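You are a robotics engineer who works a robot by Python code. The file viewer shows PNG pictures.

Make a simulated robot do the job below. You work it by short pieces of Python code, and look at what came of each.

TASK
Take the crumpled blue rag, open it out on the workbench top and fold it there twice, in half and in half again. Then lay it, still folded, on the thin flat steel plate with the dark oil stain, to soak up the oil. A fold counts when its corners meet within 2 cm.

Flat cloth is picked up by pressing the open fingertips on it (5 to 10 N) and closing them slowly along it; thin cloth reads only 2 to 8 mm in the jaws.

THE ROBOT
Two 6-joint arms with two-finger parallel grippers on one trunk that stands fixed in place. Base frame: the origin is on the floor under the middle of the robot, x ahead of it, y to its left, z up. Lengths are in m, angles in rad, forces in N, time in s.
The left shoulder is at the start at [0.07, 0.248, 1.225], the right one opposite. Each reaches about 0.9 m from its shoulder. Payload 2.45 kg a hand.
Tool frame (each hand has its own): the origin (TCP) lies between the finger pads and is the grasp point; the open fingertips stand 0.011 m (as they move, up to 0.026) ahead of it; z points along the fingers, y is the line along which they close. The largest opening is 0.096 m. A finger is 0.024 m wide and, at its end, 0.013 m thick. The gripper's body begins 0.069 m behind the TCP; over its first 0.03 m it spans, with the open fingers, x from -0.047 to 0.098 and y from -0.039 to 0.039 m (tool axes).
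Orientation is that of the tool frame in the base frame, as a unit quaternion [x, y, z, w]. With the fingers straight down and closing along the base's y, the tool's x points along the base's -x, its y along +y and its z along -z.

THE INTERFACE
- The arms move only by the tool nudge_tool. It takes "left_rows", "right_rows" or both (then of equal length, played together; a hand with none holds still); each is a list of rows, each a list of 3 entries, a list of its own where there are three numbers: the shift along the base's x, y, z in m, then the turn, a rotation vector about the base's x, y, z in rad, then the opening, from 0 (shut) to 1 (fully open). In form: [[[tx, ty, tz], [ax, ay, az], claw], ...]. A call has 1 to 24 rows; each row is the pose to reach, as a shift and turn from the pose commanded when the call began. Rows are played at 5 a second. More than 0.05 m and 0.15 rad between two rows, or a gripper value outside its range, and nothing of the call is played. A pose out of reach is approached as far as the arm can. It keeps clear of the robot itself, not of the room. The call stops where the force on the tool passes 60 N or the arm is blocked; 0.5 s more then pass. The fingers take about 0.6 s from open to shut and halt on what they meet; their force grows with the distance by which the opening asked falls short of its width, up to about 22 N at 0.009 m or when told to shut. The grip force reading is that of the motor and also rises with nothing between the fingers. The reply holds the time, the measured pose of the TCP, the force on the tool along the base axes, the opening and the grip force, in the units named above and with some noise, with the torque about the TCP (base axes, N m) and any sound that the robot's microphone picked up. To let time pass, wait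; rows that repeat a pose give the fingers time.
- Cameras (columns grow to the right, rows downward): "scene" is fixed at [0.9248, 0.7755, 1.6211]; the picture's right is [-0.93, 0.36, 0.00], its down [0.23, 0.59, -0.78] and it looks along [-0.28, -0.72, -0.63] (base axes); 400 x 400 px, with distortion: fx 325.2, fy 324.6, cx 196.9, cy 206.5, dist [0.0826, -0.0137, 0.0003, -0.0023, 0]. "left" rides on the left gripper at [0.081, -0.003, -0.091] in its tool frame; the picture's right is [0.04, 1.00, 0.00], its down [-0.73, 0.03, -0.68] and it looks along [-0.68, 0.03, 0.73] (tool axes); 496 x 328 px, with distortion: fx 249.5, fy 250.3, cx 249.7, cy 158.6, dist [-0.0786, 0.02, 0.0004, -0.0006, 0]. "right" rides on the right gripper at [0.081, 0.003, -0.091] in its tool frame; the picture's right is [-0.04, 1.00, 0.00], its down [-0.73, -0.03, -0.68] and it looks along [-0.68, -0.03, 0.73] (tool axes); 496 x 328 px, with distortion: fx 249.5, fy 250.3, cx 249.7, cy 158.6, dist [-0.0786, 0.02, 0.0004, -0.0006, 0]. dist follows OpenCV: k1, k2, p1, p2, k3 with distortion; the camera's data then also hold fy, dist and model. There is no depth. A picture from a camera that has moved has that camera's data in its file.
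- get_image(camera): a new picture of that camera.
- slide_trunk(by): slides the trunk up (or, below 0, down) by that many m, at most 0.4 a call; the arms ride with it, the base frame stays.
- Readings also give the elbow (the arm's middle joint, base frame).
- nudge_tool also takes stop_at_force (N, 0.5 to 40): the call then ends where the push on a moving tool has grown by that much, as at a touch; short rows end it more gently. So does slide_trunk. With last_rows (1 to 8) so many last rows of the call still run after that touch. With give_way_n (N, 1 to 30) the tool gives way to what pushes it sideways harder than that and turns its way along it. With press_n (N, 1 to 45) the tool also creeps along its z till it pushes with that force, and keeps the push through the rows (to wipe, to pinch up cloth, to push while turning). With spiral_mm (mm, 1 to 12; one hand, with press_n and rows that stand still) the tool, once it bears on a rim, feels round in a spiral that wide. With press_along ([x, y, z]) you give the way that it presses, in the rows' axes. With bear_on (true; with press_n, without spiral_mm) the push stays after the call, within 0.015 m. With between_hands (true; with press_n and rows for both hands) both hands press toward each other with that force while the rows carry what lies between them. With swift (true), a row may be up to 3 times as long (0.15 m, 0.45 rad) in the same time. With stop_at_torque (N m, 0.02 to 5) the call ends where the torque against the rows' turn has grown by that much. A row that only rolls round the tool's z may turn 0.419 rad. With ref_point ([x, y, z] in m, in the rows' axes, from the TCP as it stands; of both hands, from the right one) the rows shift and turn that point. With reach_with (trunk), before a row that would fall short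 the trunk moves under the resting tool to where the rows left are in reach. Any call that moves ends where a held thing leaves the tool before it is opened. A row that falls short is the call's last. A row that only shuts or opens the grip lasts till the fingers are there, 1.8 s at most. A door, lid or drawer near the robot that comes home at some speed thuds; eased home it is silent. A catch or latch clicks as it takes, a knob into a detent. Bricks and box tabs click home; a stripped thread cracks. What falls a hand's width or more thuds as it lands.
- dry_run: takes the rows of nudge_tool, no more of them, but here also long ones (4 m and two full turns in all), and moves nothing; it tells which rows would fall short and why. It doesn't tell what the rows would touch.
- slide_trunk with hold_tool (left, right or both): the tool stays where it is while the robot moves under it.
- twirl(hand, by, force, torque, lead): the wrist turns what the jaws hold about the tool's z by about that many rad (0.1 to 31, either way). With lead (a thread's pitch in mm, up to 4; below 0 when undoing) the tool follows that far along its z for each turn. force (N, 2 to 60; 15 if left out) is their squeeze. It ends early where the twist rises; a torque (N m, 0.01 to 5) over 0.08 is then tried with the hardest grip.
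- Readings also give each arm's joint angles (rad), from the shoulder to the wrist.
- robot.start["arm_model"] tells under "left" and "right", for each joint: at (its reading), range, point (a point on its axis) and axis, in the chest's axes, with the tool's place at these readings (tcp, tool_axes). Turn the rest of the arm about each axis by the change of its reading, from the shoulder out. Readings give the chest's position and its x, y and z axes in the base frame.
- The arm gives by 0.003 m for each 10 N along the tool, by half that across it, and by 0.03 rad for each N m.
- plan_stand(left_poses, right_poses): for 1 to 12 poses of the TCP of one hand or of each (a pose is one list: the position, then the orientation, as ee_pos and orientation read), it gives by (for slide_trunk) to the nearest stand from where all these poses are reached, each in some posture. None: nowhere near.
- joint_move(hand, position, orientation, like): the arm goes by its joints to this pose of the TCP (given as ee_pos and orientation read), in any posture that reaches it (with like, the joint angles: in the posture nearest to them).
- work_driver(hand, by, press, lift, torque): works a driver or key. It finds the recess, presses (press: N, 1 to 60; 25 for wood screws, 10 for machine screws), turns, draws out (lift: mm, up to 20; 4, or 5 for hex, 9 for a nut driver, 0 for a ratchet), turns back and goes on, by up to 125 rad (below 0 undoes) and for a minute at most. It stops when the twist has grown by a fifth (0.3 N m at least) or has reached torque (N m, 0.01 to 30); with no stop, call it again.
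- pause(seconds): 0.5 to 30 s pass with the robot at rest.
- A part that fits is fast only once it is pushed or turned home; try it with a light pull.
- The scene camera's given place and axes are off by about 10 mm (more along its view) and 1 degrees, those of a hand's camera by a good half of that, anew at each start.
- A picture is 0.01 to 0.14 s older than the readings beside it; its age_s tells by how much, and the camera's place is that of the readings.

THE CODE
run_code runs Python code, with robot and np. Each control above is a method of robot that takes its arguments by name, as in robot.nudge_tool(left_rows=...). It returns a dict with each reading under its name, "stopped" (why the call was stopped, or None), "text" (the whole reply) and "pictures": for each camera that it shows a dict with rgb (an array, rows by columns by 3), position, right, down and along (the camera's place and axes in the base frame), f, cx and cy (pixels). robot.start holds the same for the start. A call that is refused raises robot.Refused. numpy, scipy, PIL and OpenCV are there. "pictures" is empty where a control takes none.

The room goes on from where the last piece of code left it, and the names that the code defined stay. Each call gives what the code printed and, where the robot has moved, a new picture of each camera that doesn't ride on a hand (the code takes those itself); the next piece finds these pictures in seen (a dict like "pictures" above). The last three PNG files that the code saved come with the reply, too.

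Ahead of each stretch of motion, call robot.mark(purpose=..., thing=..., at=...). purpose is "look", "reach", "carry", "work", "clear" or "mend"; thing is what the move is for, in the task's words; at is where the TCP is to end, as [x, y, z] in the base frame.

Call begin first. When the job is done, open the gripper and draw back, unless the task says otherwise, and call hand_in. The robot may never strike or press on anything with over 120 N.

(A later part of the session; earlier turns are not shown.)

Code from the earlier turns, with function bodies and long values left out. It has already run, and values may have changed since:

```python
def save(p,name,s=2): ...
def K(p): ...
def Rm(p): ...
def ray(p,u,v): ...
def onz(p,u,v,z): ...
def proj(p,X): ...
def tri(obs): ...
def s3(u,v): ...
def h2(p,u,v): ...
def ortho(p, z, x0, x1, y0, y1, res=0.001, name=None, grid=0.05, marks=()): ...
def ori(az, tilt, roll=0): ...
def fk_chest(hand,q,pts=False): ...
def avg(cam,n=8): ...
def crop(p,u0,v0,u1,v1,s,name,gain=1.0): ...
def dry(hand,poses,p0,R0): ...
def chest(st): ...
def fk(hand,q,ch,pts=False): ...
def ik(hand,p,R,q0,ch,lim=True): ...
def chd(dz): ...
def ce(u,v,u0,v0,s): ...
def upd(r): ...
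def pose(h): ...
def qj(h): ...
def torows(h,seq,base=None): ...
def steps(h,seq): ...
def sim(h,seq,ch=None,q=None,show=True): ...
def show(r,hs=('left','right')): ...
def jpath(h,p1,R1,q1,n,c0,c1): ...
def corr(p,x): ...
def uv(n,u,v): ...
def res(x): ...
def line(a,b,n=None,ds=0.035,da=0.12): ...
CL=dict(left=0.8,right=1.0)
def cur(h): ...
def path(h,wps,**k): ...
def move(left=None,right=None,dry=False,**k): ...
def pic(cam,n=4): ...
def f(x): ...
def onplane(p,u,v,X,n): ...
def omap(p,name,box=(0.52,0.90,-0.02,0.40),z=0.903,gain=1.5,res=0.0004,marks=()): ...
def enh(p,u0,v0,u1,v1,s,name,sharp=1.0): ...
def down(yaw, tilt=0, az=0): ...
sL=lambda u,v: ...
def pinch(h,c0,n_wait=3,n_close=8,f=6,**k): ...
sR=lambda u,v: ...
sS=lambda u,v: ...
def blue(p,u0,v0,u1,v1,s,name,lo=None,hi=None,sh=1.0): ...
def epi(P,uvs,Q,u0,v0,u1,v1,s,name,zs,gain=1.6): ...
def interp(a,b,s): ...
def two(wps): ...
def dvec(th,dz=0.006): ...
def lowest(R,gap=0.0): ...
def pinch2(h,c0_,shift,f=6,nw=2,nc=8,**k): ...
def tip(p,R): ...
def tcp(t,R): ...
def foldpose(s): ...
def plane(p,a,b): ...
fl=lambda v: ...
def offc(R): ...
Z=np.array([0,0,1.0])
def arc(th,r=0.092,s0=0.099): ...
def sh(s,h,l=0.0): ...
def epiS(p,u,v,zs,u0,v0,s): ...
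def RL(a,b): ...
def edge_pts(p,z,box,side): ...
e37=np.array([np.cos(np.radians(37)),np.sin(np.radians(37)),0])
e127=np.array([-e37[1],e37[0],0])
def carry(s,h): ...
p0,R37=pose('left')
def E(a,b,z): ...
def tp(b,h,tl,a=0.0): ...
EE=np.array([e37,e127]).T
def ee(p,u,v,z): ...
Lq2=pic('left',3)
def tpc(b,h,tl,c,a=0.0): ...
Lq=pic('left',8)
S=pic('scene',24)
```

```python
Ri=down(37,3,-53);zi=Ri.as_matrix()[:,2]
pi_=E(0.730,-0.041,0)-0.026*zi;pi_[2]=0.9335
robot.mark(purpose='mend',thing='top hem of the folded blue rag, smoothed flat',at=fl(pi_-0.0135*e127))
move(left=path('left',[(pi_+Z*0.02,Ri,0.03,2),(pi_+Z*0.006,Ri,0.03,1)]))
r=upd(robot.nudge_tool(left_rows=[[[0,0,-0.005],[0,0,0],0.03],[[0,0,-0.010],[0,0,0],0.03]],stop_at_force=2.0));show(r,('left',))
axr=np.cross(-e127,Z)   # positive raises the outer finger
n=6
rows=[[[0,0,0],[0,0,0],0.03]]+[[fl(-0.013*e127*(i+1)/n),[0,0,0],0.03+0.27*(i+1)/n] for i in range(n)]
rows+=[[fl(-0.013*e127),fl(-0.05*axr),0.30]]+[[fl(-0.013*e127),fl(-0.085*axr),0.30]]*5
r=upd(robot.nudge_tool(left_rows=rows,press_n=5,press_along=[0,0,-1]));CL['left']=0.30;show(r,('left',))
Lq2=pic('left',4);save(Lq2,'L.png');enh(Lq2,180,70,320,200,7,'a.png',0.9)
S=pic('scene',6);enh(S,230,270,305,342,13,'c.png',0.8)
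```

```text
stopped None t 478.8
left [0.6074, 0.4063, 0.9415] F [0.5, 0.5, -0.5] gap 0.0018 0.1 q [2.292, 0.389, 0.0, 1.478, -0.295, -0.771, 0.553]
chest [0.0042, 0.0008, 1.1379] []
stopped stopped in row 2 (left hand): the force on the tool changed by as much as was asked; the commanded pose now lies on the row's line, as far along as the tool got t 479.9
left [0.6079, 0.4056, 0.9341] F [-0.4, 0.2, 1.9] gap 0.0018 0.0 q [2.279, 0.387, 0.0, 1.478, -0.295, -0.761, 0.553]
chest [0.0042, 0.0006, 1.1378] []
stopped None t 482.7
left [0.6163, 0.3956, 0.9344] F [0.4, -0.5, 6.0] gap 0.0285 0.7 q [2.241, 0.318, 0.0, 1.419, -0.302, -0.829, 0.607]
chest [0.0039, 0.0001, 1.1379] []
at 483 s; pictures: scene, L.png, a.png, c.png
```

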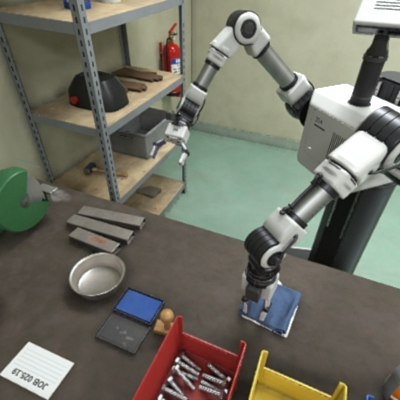

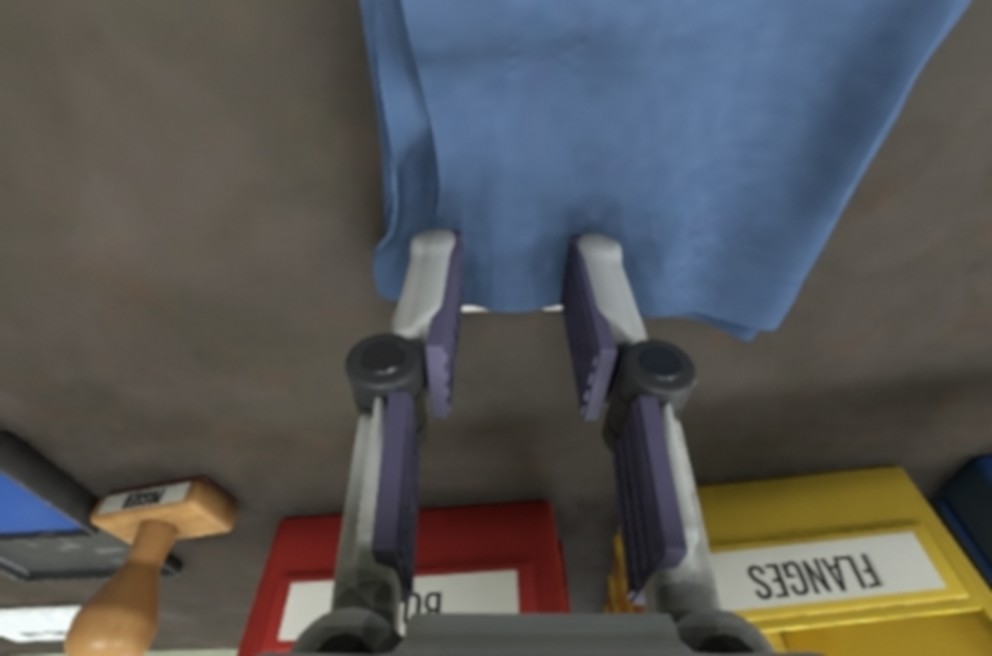

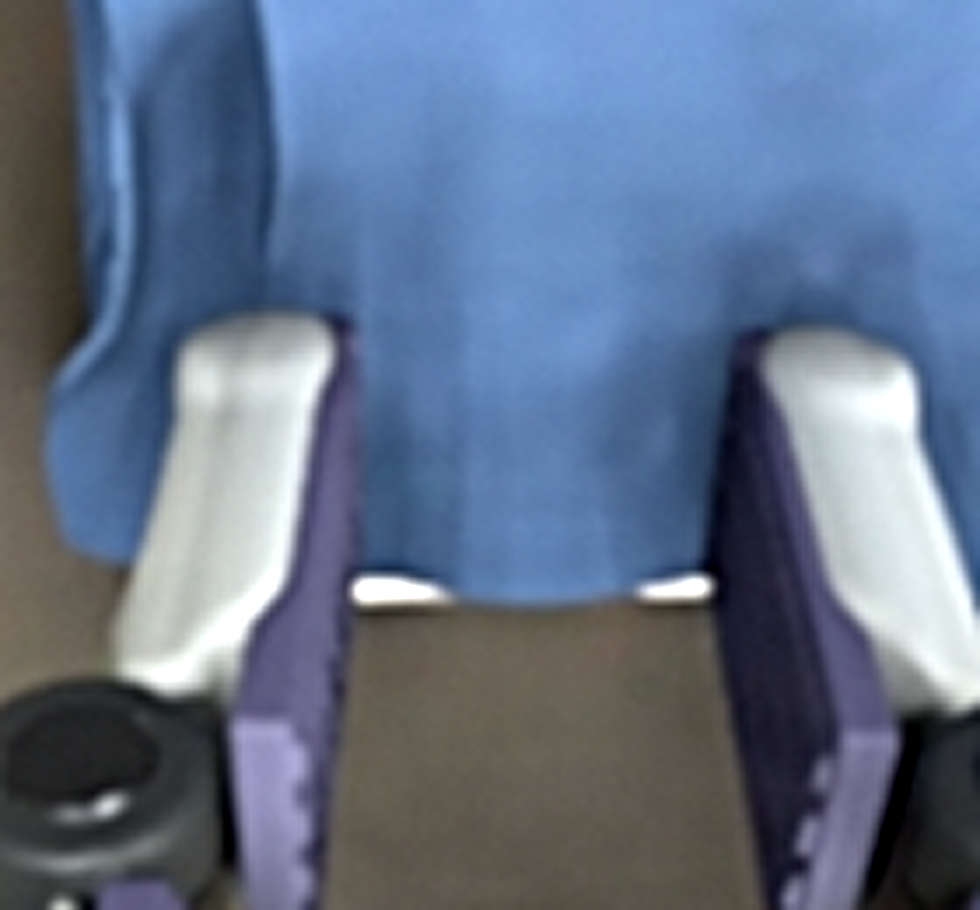

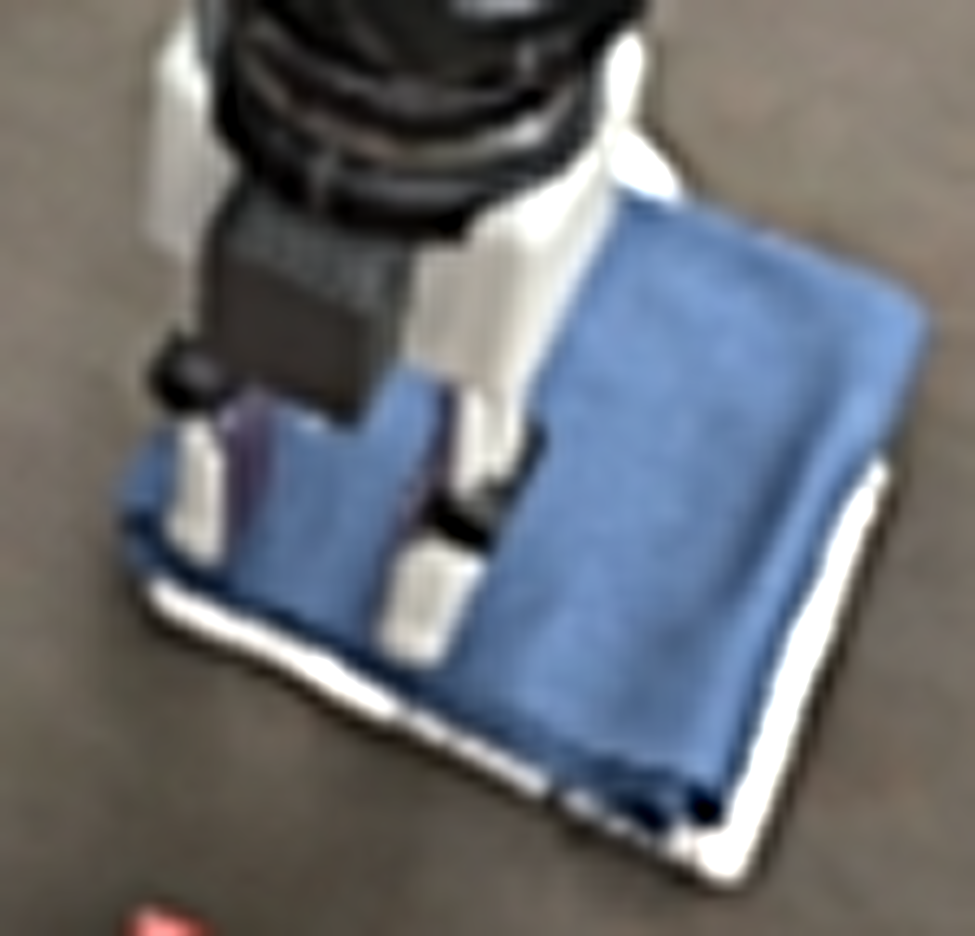

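```python
p0,R0_=pose('left')
Rl=down(60,10,60)
pl=E(0.715,-0.115,0.965)
robot.mark(purpose='clear',thing='folded blue rag on the steel plate',at=fl(pl))
seq=path('left',[(p0+Z*0.014,R0_,0.30,1),(p0+Z*0.03-0.015*e127,down(42,2,60),0.45,2),(pl,Rl,0.8,4)])
if move(left=seq,dry=True):
    move(left=seq)
    Lq=pic('left',10);save(Lq,'L.png')
    S=pic('scene',24);enh(S,230,270,305,342,13,'c.png',0.8)
    omap(S,'mS.png',box=(0.46,0.68,0.27,0.49),z=0.908,gain=1.35,res=0.00022,marks=[(0.571,0.378)])
```

```text
7 [(np.float64(0.014), 0.0859)] every row is in reach
stopped None t 484.6
left [0.6406, 0.3383, 0.9618] F [0.3, -0.1, 0.4] gap 0.0764 0.0 q [2.292, 0.133, 0.0, 1.482, -0.354, -0.728, 1.199]
chest [0.0046, 0.0001, 1.1379] []
at 485 s; pictures: scene, L.png, c.png, mS.png
```

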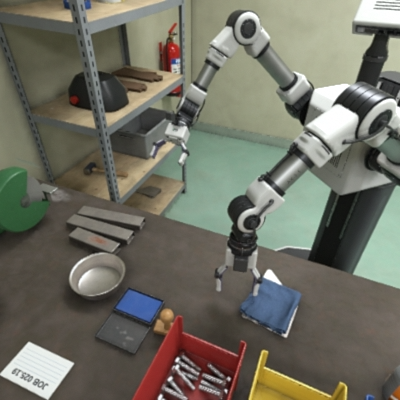

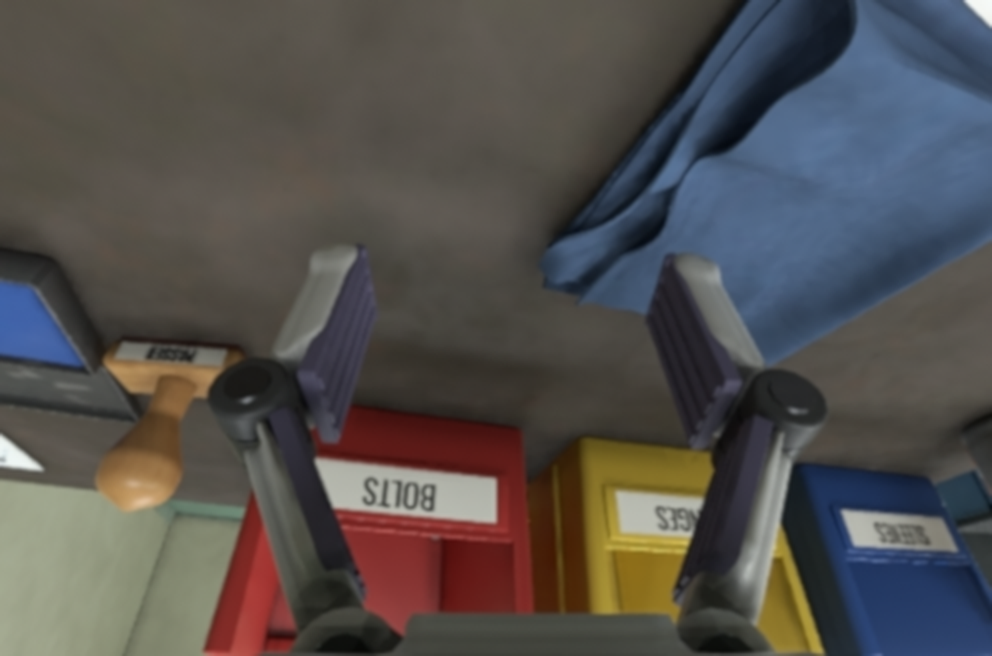

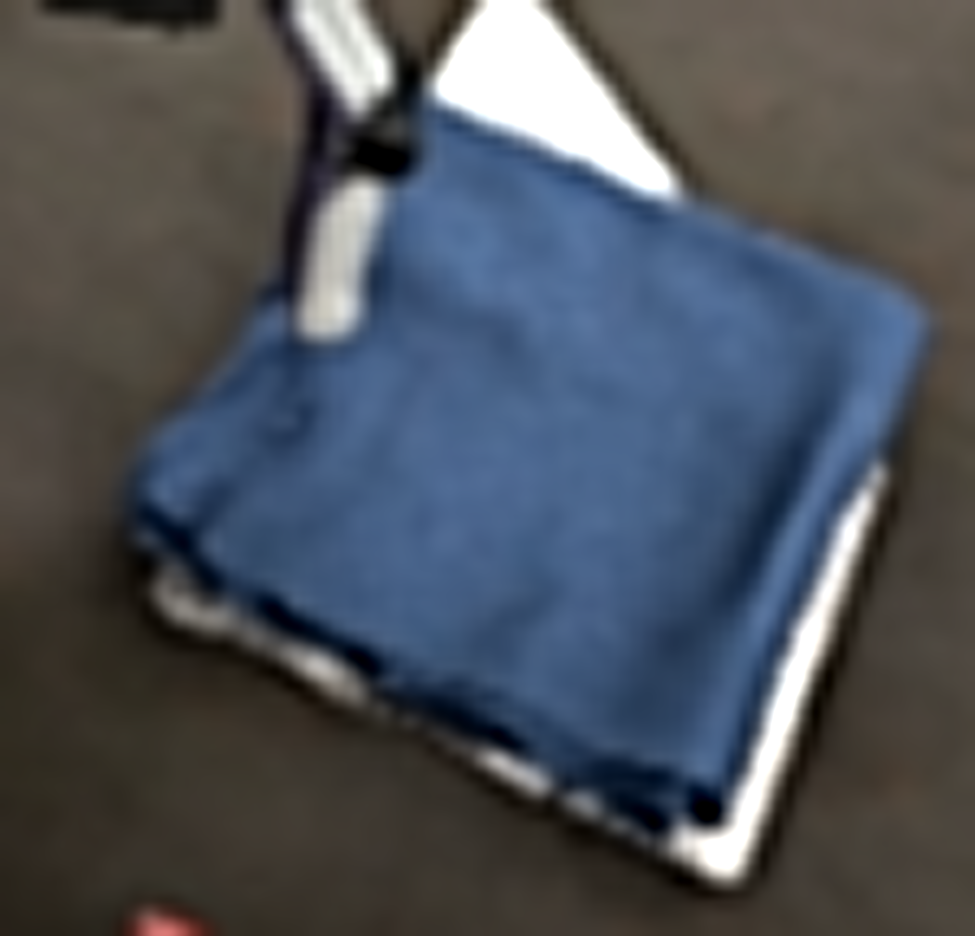

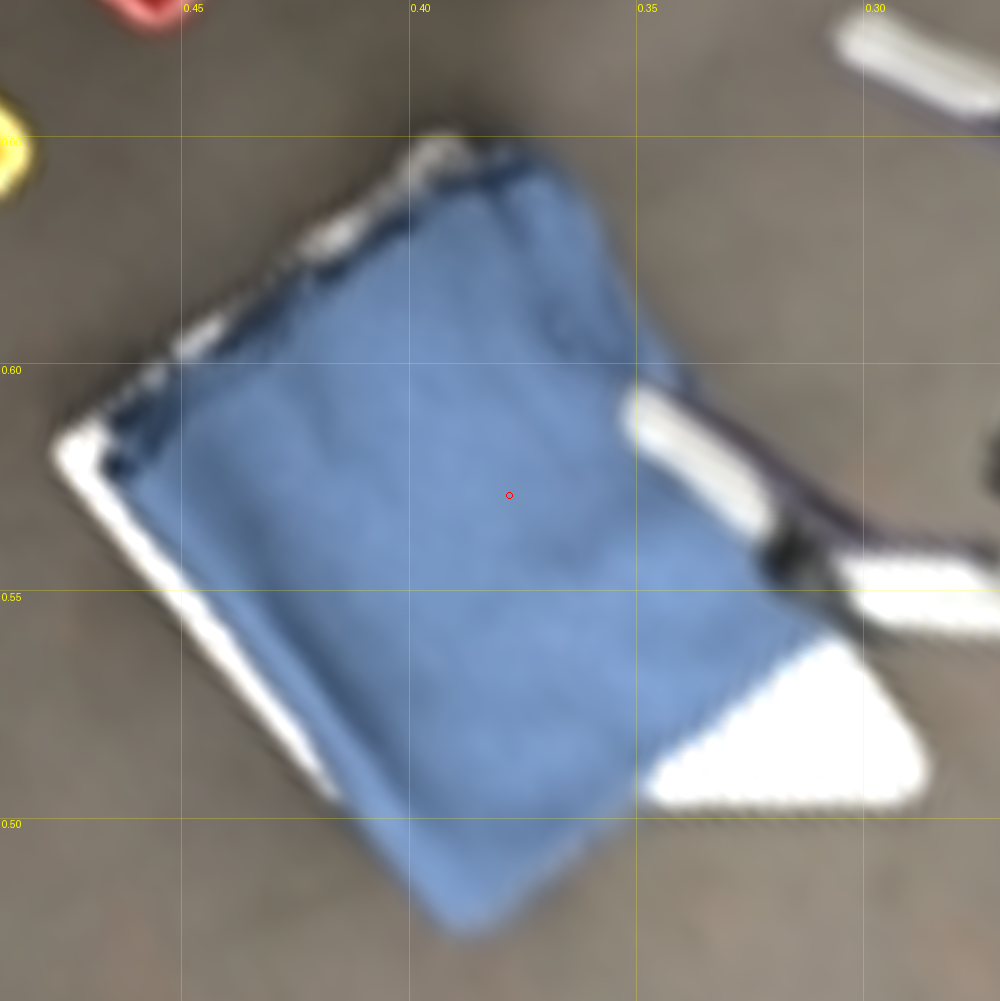

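```python
enh(Lq,260,95,340,165,13,'a.png',0.9)
enh(Lq,260,0,440,160,6,'b.png',0.9)
S=pic('scene',30);enh(S,236,298,262,322,38,'c.png',0.9)
for n_,a in [('D',(579,303)),('c',(540,266)),('B',(545,288))]:
    for z in (0.902,0.906,0.910,0.914,0.918,0.922):
        X=onz(Lq,a[0]/2-.25,a[1]/2-.25,z);print(n_,z,np.round(X@EE,4),np.round((proj(S,X)[0]-[236,298]+.5)*38))
```

```text
D 0.902 [ 0.7598 -0.0599] [456. 934.]
D 0.906 [ 0.7557 -0.0629] [446. 827.]
D 0.91 [ 0.7516 -0.0659] [437. 721.]
D 0.914 [ 0.7475 -0.0688] [427. 615.]
D 0.918 [ 0.7434 -0.0718] [417. 510.]
D 0.922 [ 0.7393 -0.0747] [407. 405.]
c 0.902 [ 0.7471 -0.0851] [184. 598.]
c 0.906 [ 0.7434 -0.0873] [183. 505.]
c 0.91 [ 0.7397 -0.0895] [182. 412.]
c 0.914 [ 0.736  -0.0917] [181. 319.]
c 0.918 [ 0.7323 -0.0939] [180. 227.]
c 0.922 [ 0.7286 -0.096 ] [180. 135.]
B 0.902 [ 0.7575 -0.0773] [226. 777.]
B 0.906 [ 0.7535 -0.0797] [224. 677.]
B 0.91 [ 0.7494 -0.0821] [221. 577.]
B 0.914 [ 0.7454 -0.0845] [219. 477.]
B 0.918 [ 0.7414 -0.087 ] [217. 378.]
B 0.922 [ 0.7374 -0.0894] [215. 279.]
at 485 s; pictures: a.png, b.png, c.png
```

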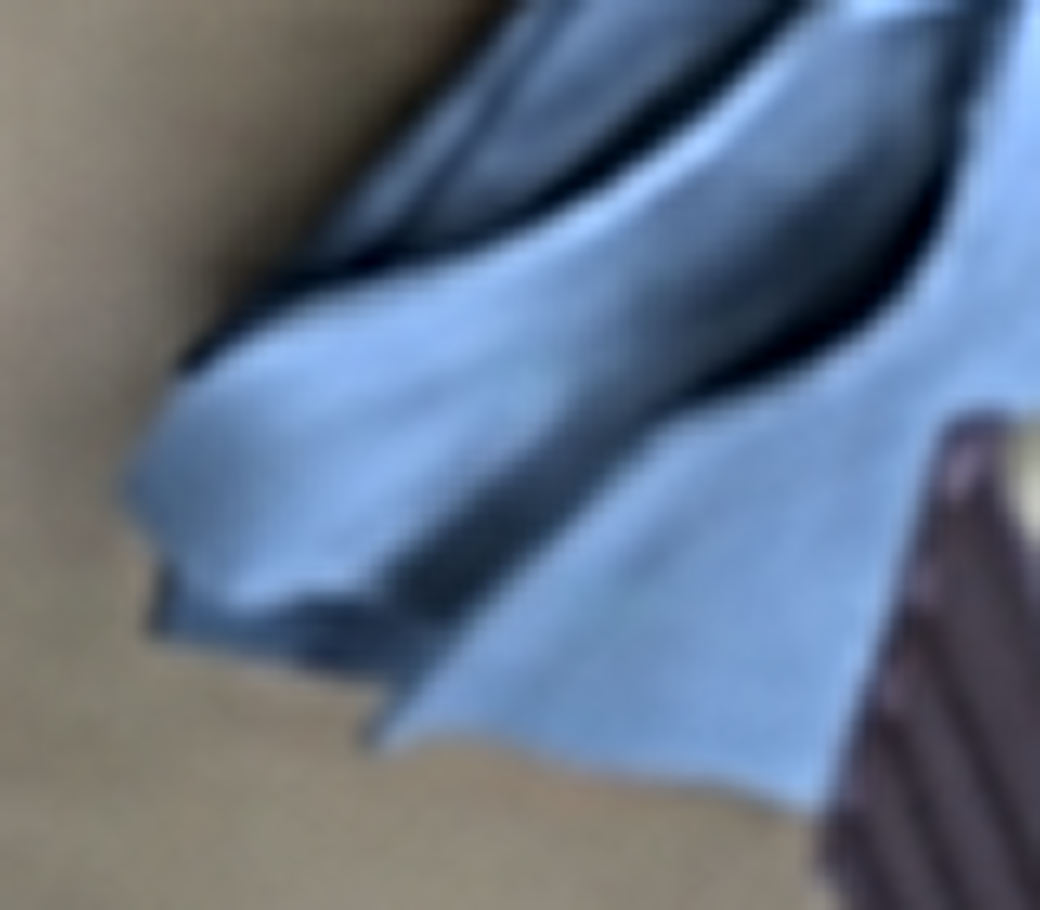

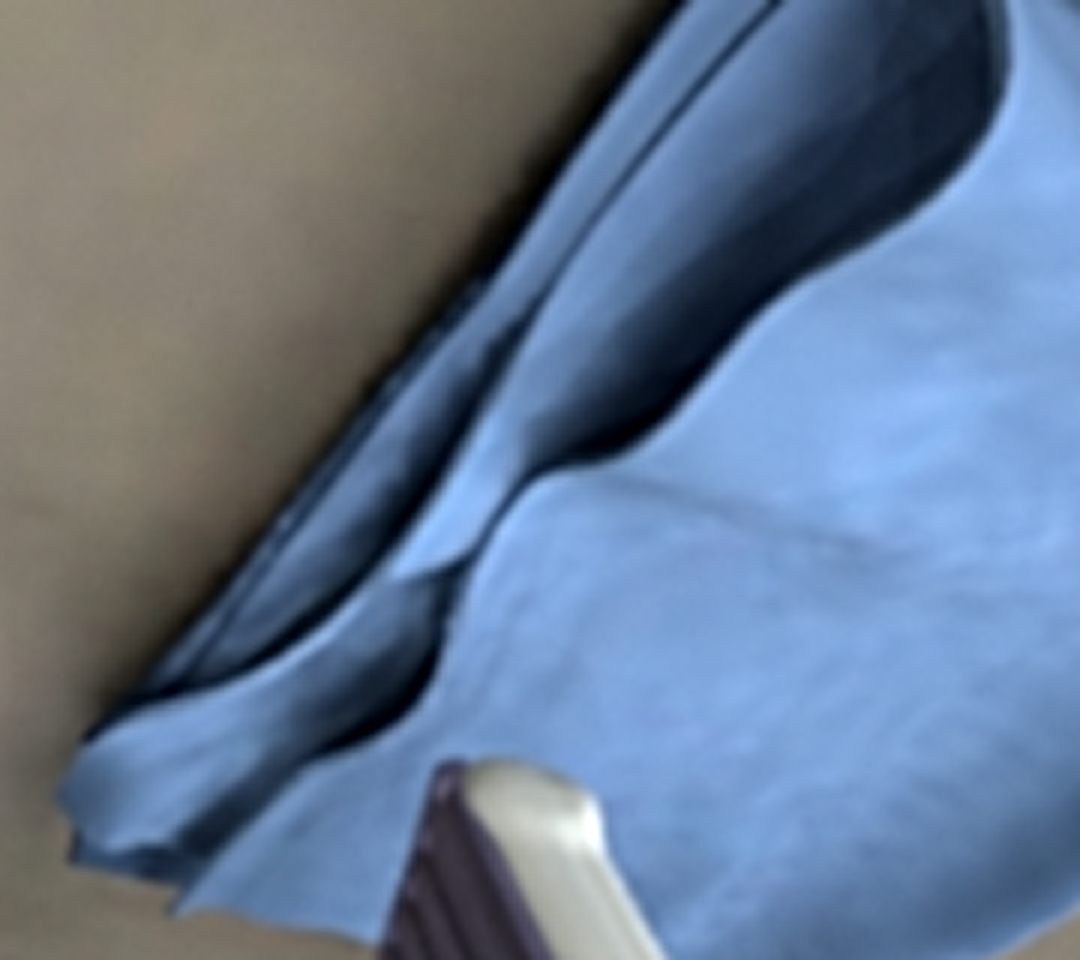

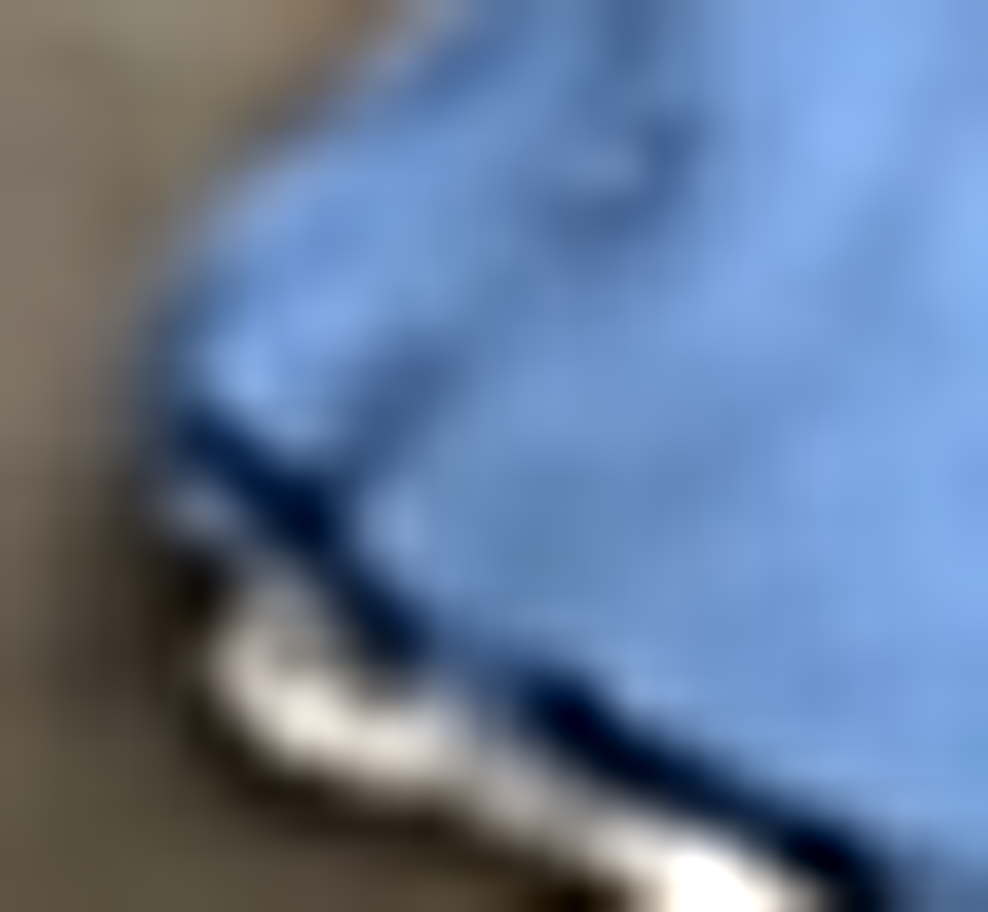

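```python
for a in [(300,265),(520,0)]: print('T hem',ee(Lq,*ce(*a,260,95,13),0.904))
pk=E(0.727,0.008,0.968)
robot.mark(purpose='mend',thing='second crease of the folded blue rag',at=fl(E(0.727,0.008,0.936)))
seq=path('left',[(pk-0.05*e127+Z*0.008,down(46,4,60),0.62,4),(pk,R37,0.52,3)])
if move(left=seq,dry=True):
    move(left=seq)
    Lk=pic('left',10);save(Lk,'L.png');enh(Lk,215,60,335,170,8,'a.png',0.9)
    omap(Lk,'mL.png',box=(0.50,0.66,0.36,0.52),z=0.911,gain=1.3,res=0.0002)
```

```text
T hem [ 0.7257 -0.0867]
T hem [ 0.7059 -0.0859]
7 [(np.float64(0.0189), 0.067)] every row is in reach
stopped None t 486.5
left [0.5752, 0.4443, 0.97] F [-0.5, -1.0, 0.7] gap 0.0496 0.1 q [2.4, 0.492, 0.0, 1.538, -0.468, -0.853, 0.616]
chest [0.0046, 0.0018, 1.1381] []
at 487 s; pictures: scene, L.png, a.png, mL.png
```

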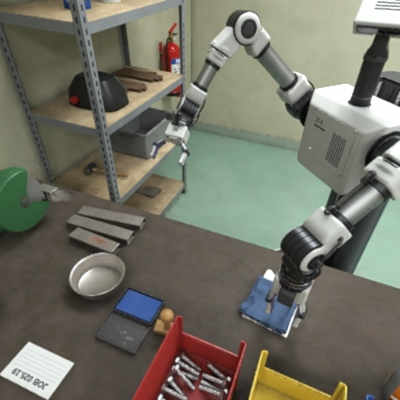

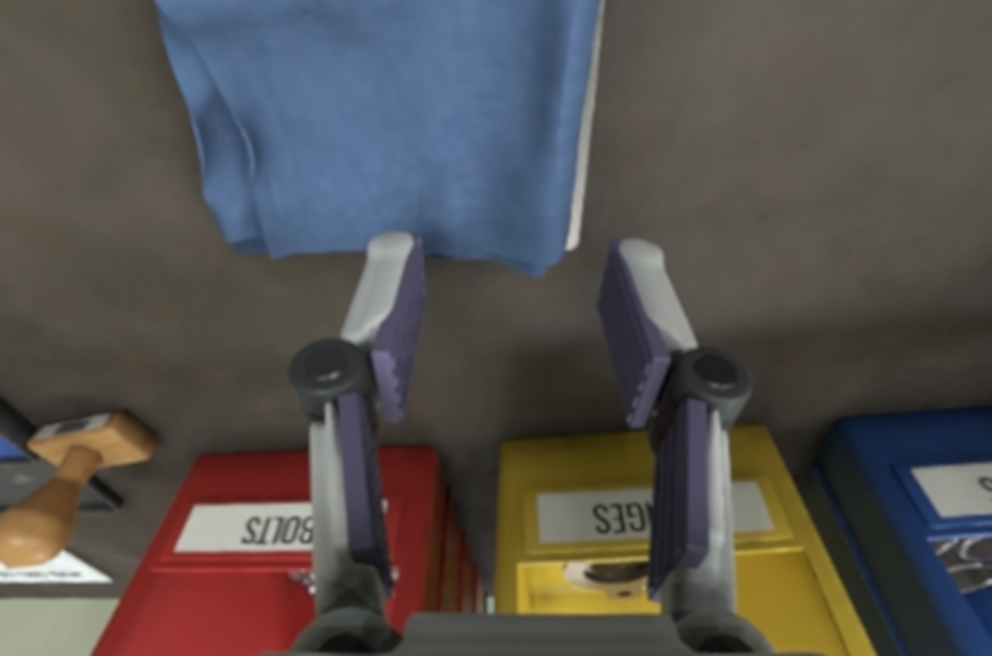

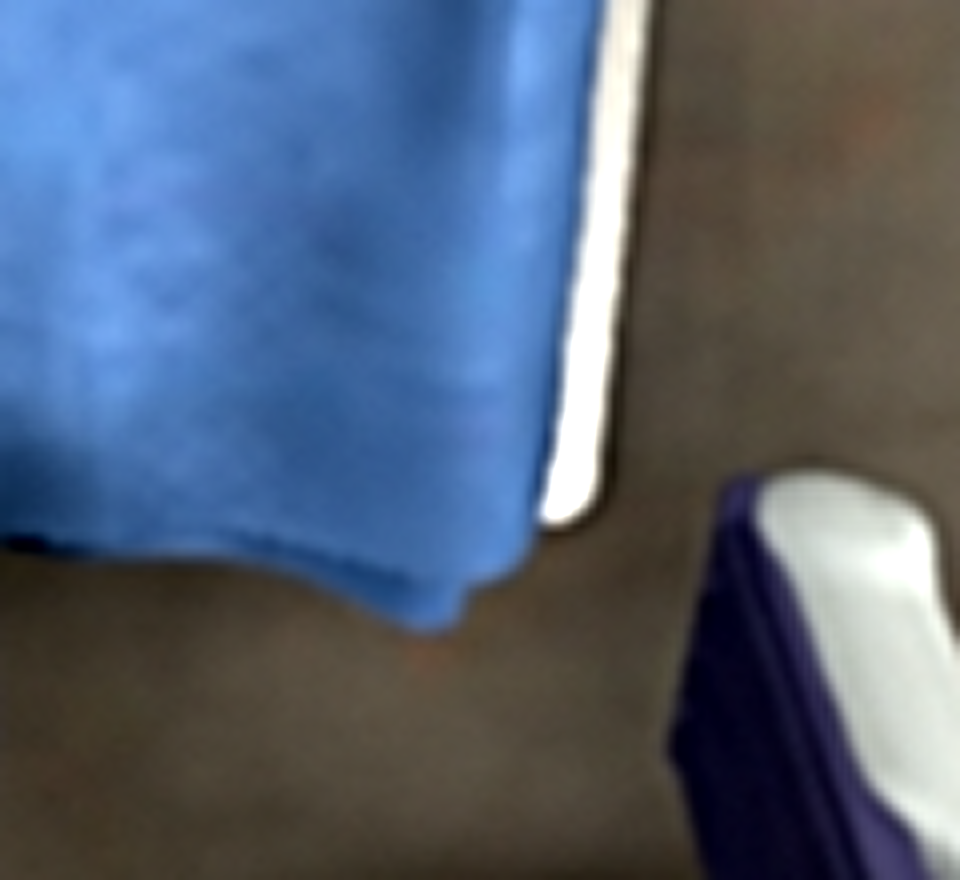

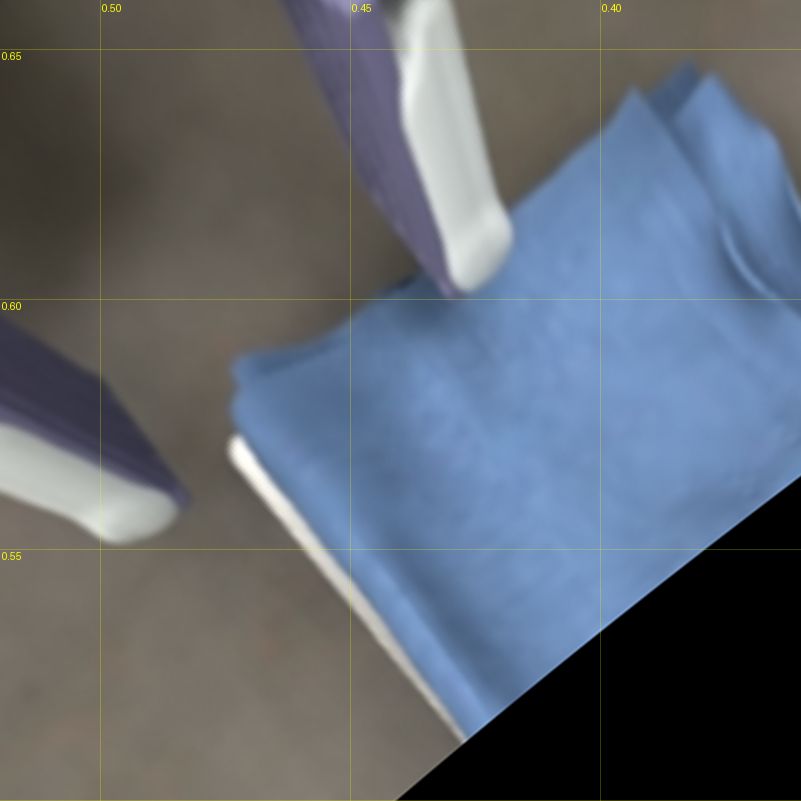

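```python
def t2(*o):
    X,e=tri(list(o));return np.round([*(X@EE),X[2]],4),e
enh(Lk,95,90,150,140,18,'a.png',0.9)
print('inner',t2((Lk,*ce(435,632,215,60,8)),(Lq2,376,169)))
print('outer',t2((Lk,*ce(520,570,215,60,8)),(Lq2,387.5,164)))
print('D',t2((Lk,136,129.5),(Lq,*ce(370,748,260,95,13))))
print('B',t2((Lk,118.5,126),(Lq,*ce(152,635,260,95,13))))
for a in [(113.5,120.5),(107,109),(101,97)]: print('c?',a,t2((Lk,*a),(Lq,*ce(125,490,260,95,13))),t2((Lk,*a),(Lq,*ce(230,605,260,95,13))))
print('crease sil',[ee(Lk,*ce(*a,215,60,8),0.912) for a in [(540,520),(600,20)]],'plate',[ee(Lk,*ce(*a,215,60,8),0.904) for a in [(600,490),(650,20)]])
```

```text
inner (array([0.7518, 0.0237, 0.9145]), [0.0001, 0.0001])
outer (array([0.7472, 0.0305, 0.9131]), [0.0011, 0.0011])
D (array([ 0.7473, -0.07  ,  0.9151]), [0.0002, 0.0002])
B (array([ 0.7472, -0.0841,  0.9117]), [0.0003, 0.0003])
c? (113.5, 120.5) (array([ 0.7438, -0.0884,  0.9072]), [0.0013, 0.0013]) (array([ 0.7398, -0.0837,  0.9155]), [0.0001, 0.0001])
c? (107, 109) (array([ 0.7368, -0.0903,  0.9097]), [0.0022, 0.0022]) (array([ 0.7331, -0.0857,  0.9177]), [0.0034, 0.0034])
c? (101, 97) (array([ 0.7299, -0.0918,  0.9122]), [0.0057, 0.0057]) (array([ 0.7266, -0.0873,  0.92  ]), [0.0067, 0.0067])
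crease sil [array([0.7413, 0.032 ]), array([0.6976, 0.0314])] plate [array([0.7432, 0.0383]), array([0.7005, 0.0365])]
at 487 s; pictures: a.png
```

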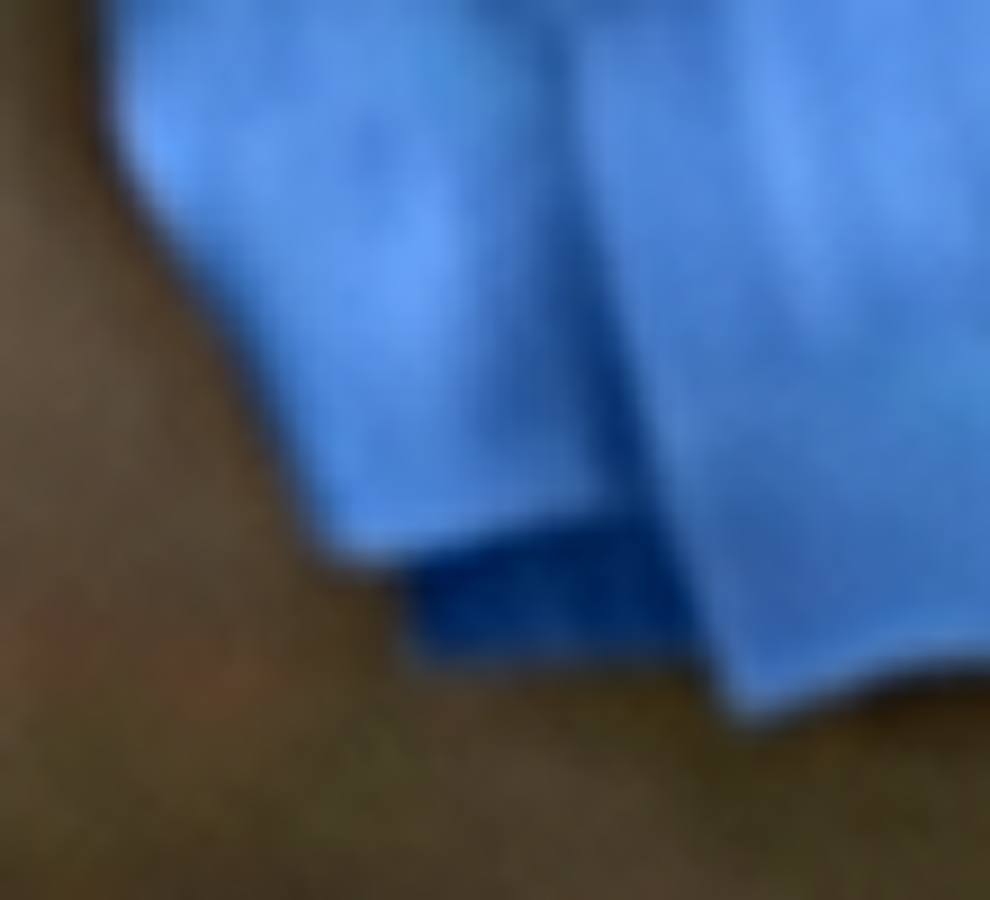

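```python
Rk=down(37,1.5,-53);zk=Rk.as_matrix()[:,2]
pk=E(0.730,-0.009,0)-0.025*zk;pk[2]=0.9345
seq=[(pk+0.010*e127+Z*0.022,Rk,0.52),(pk+0.009*e127+Z*0.013,Rk,0.52),(pk+0.007*e127+Z*0.0095,Rk,0.52),(pk+0.0045*e127+Z*0.006,Rk,0.52),(pk+0.002*e127+Z*0.003,Rk,0.52),(pk+Z*0.0005,Rk,0.52)]
move(left=seq)
r=upd(robot.nudge_tool(left_rows=[[[0,0,0],[0,0,0],0.52]]*5,press_n=6,press_along=[0,0,-1]));show(r,('left',))
Lk2=pic('left',5);save(Lk2,'L.png')
S=pic('scene',8);enh(S,230,270,305,342,13,'c.png',0.8)
```

```text
stopped None t 488.2
left [0.5857, 0.433, 0.9346] F [-0.3, -0.3, 0.1] gap 0.0496 0.4 q [2.313, 0.459, 0.0, 1.517, -0.405, -0.778, 0.588]
chest [0.0047, 0.0014, 1.1381] []
stopped None t 489.4
left [0.5862, 0.433, 0.9317] F [-0.4, -0.7, 5.3] gap 0.05 0.7 q [2.306, 0.459, 0.0, 1.513, -0.405, -0.771, 0.588]
chest [0.0044, 0.0005, 1.1378] []
at 489 s; pictures: scene, L.png, c.png
```

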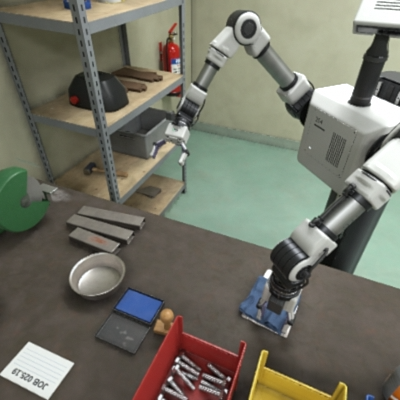

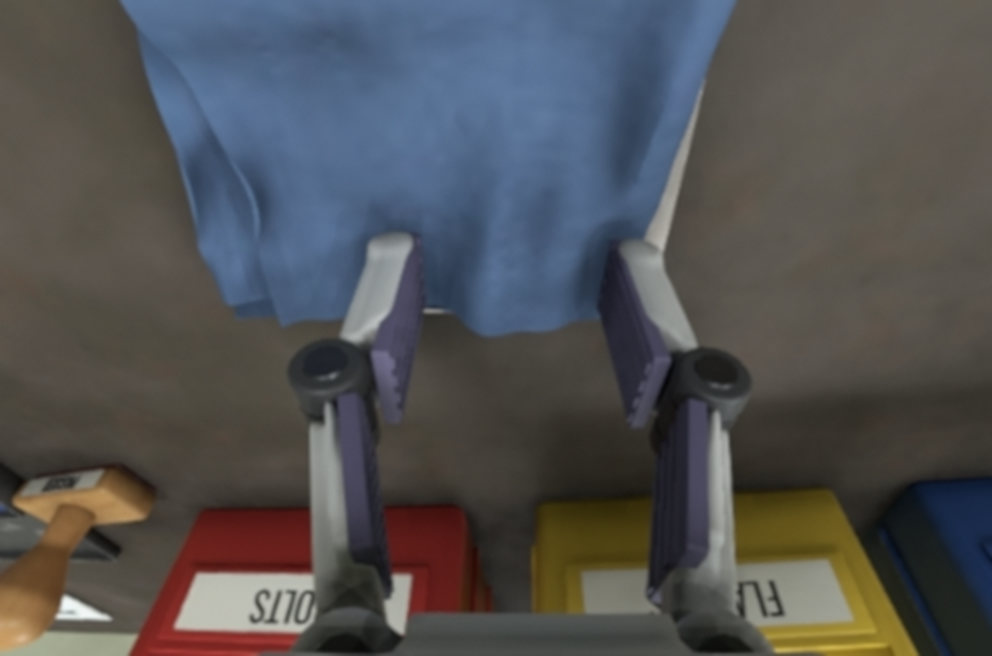

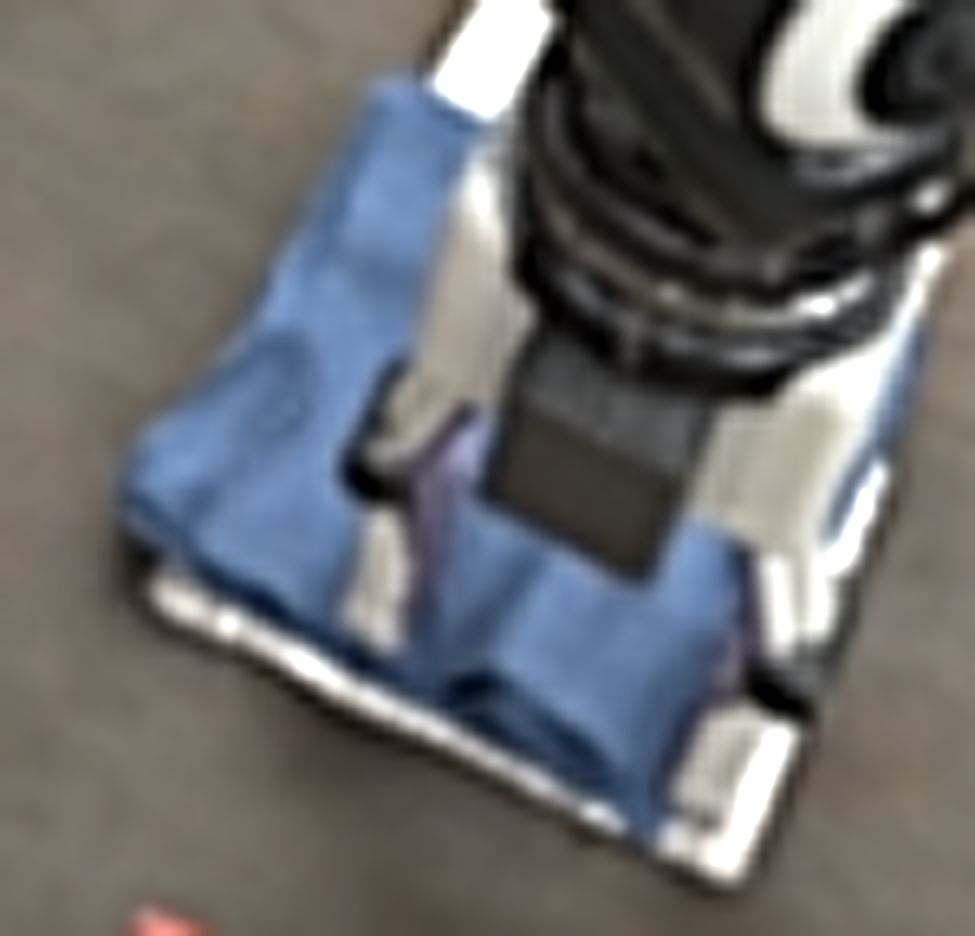

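```python
def ahead(g): 
    x=g/2-0.0146;return 0.026-(0.045-np.sqrt(0.045**2-x*x))
g_0=0.05;gs=[0.05,0.05,0.055,0.061,0.067,0.073,0.078,0.082,0.086,0.086,0.086,0.086,0.086,0.086]
rl=[0.015,0.025,0.025,0.02,0.012,0.006,0.0,-0.003,-0.005,-0.015,-0.028,-0.028,-0.028,-0.028]
rows=[]
for g_,a_ in zip(gs,rl):
    d=-(g_-g_0)/2*e127+Z*(ahead(g_)-ahead(g_0)+max(a_+0.026,0)*(g_/2+0.007)-0.026*(g_0/2+0.007))+(-a_*0.024)*(-e127)
    rows.append([fl(d),fl(a_*axr),g_/0.096])
print(np.round([r_[0][2] for r_ in rows],4))
robot.mark(purpose='mend',thing='top layer of the folded blue rag, stroked onto the corners',at=fl(pose('left')[0]+rows[-1][0]))
r=upd(robot.nudge_tool(left_rows=rows,press_n=5,press_along=[0,0,-1]));CL['left']=0.896;show(r,('left',))
Lk2=pic('left',5);save(Lk2,'L.png')
S=pic('scene',8);enh(S,230,270,305,342,13,'c.png',0.8)
```

```text
[ 0.0005  0.0008  0.0003 -0.0008 -0.0022 -0.0039 -0.0056 -0.0071 -0.0087
 -0.0092 -0.0097 -0.0097 -0.0097 -0.0097]
stopped None t 492.4
left [0.5982, 0.4172, 0.9223] F [0.4, 0.1, 5.3] gap 0.0863 1.4 q [2.26, 0.4, 0.0, 1.48, -0.358, -0.771, 0.593]
chest [0.0045, 0.0004, 1.1378] []
at 492 s; pictures: scene, L.png, c.png
```

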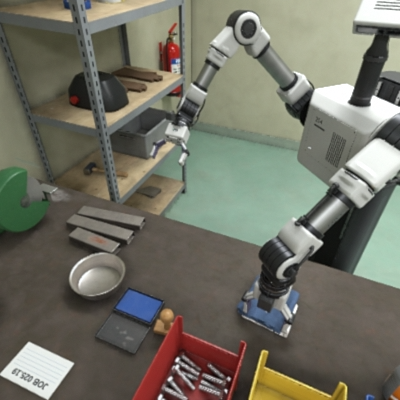

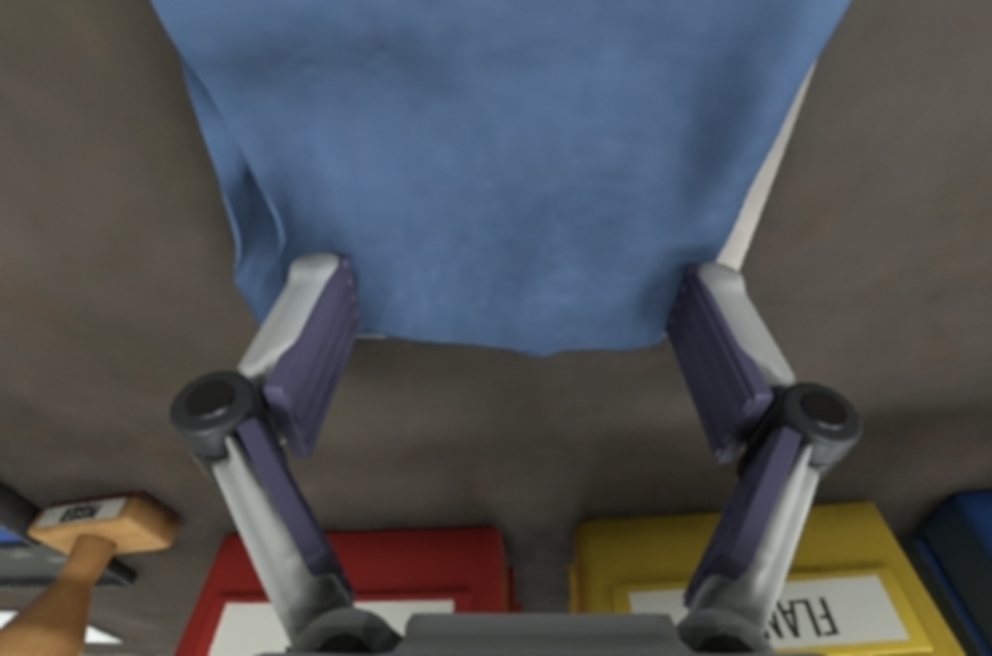

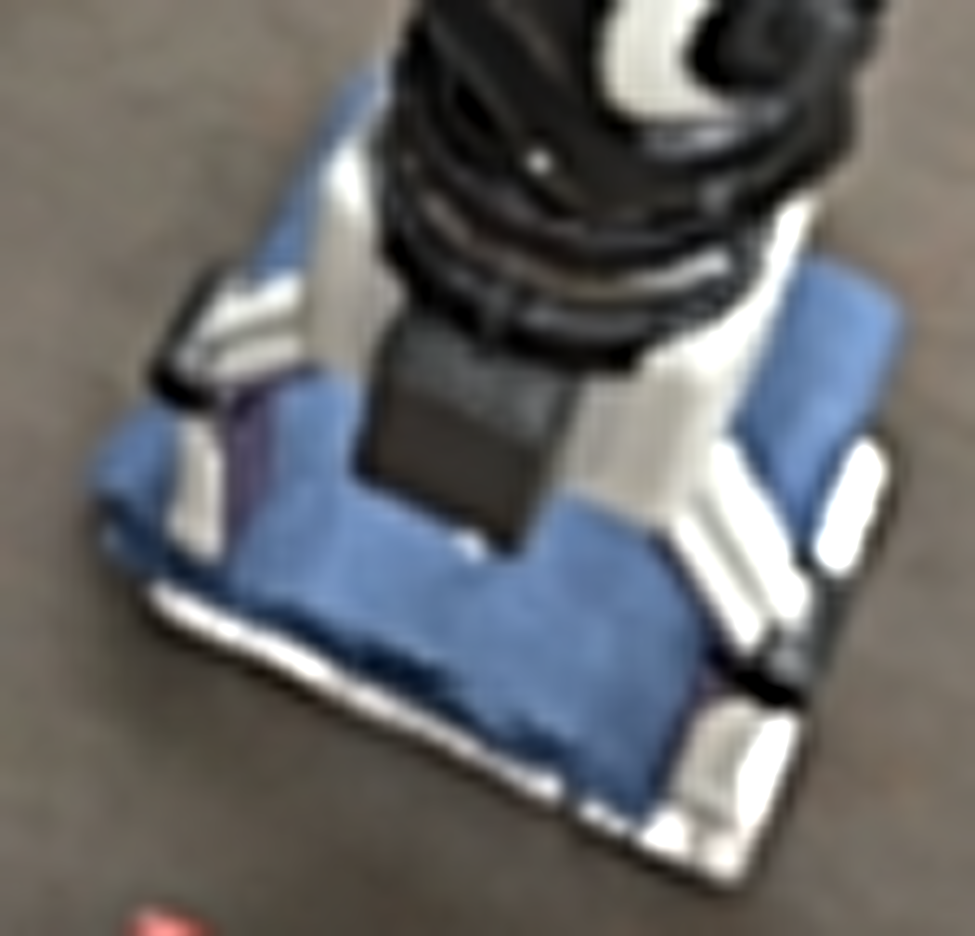

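```python
p0,R0_=pose('left')
robot.mark(purpose='clear',thing='folded blue rag on the steel plate',at=fl(E(0.722,-0.06,0.985)))
move(left=[(p0+Z*0.012,R0_,0.896),(p0+Z*0.035-0.008*e127,R37,0.9),(p0+Z*0.05-0.025*e127-0.004*e37,R37,0.9),(E(0.722,-0.075,0.975),R37,0.9)])
La_=pic('left',10);save(La_,'L.png');enh(La_,205,85,295,160,12,'a.png',0.9)
S=pic('scene',24);enh(S,230,270,305,342,13,'c.png',0.8)
```

```text
stopped None t 493.8
left [0.6205, 0.3738, 0.9717] F [-0.2, -0.2, -1.5] gap 0.0853 0.1 q [2.306, 0.279, 0.0, 1.422, -0.246, -0.881, 0.597]
chest [0.0062, 0.001, 1.1377] []
at 494 s; pictures: scene, L.png, a.png, c.png
```

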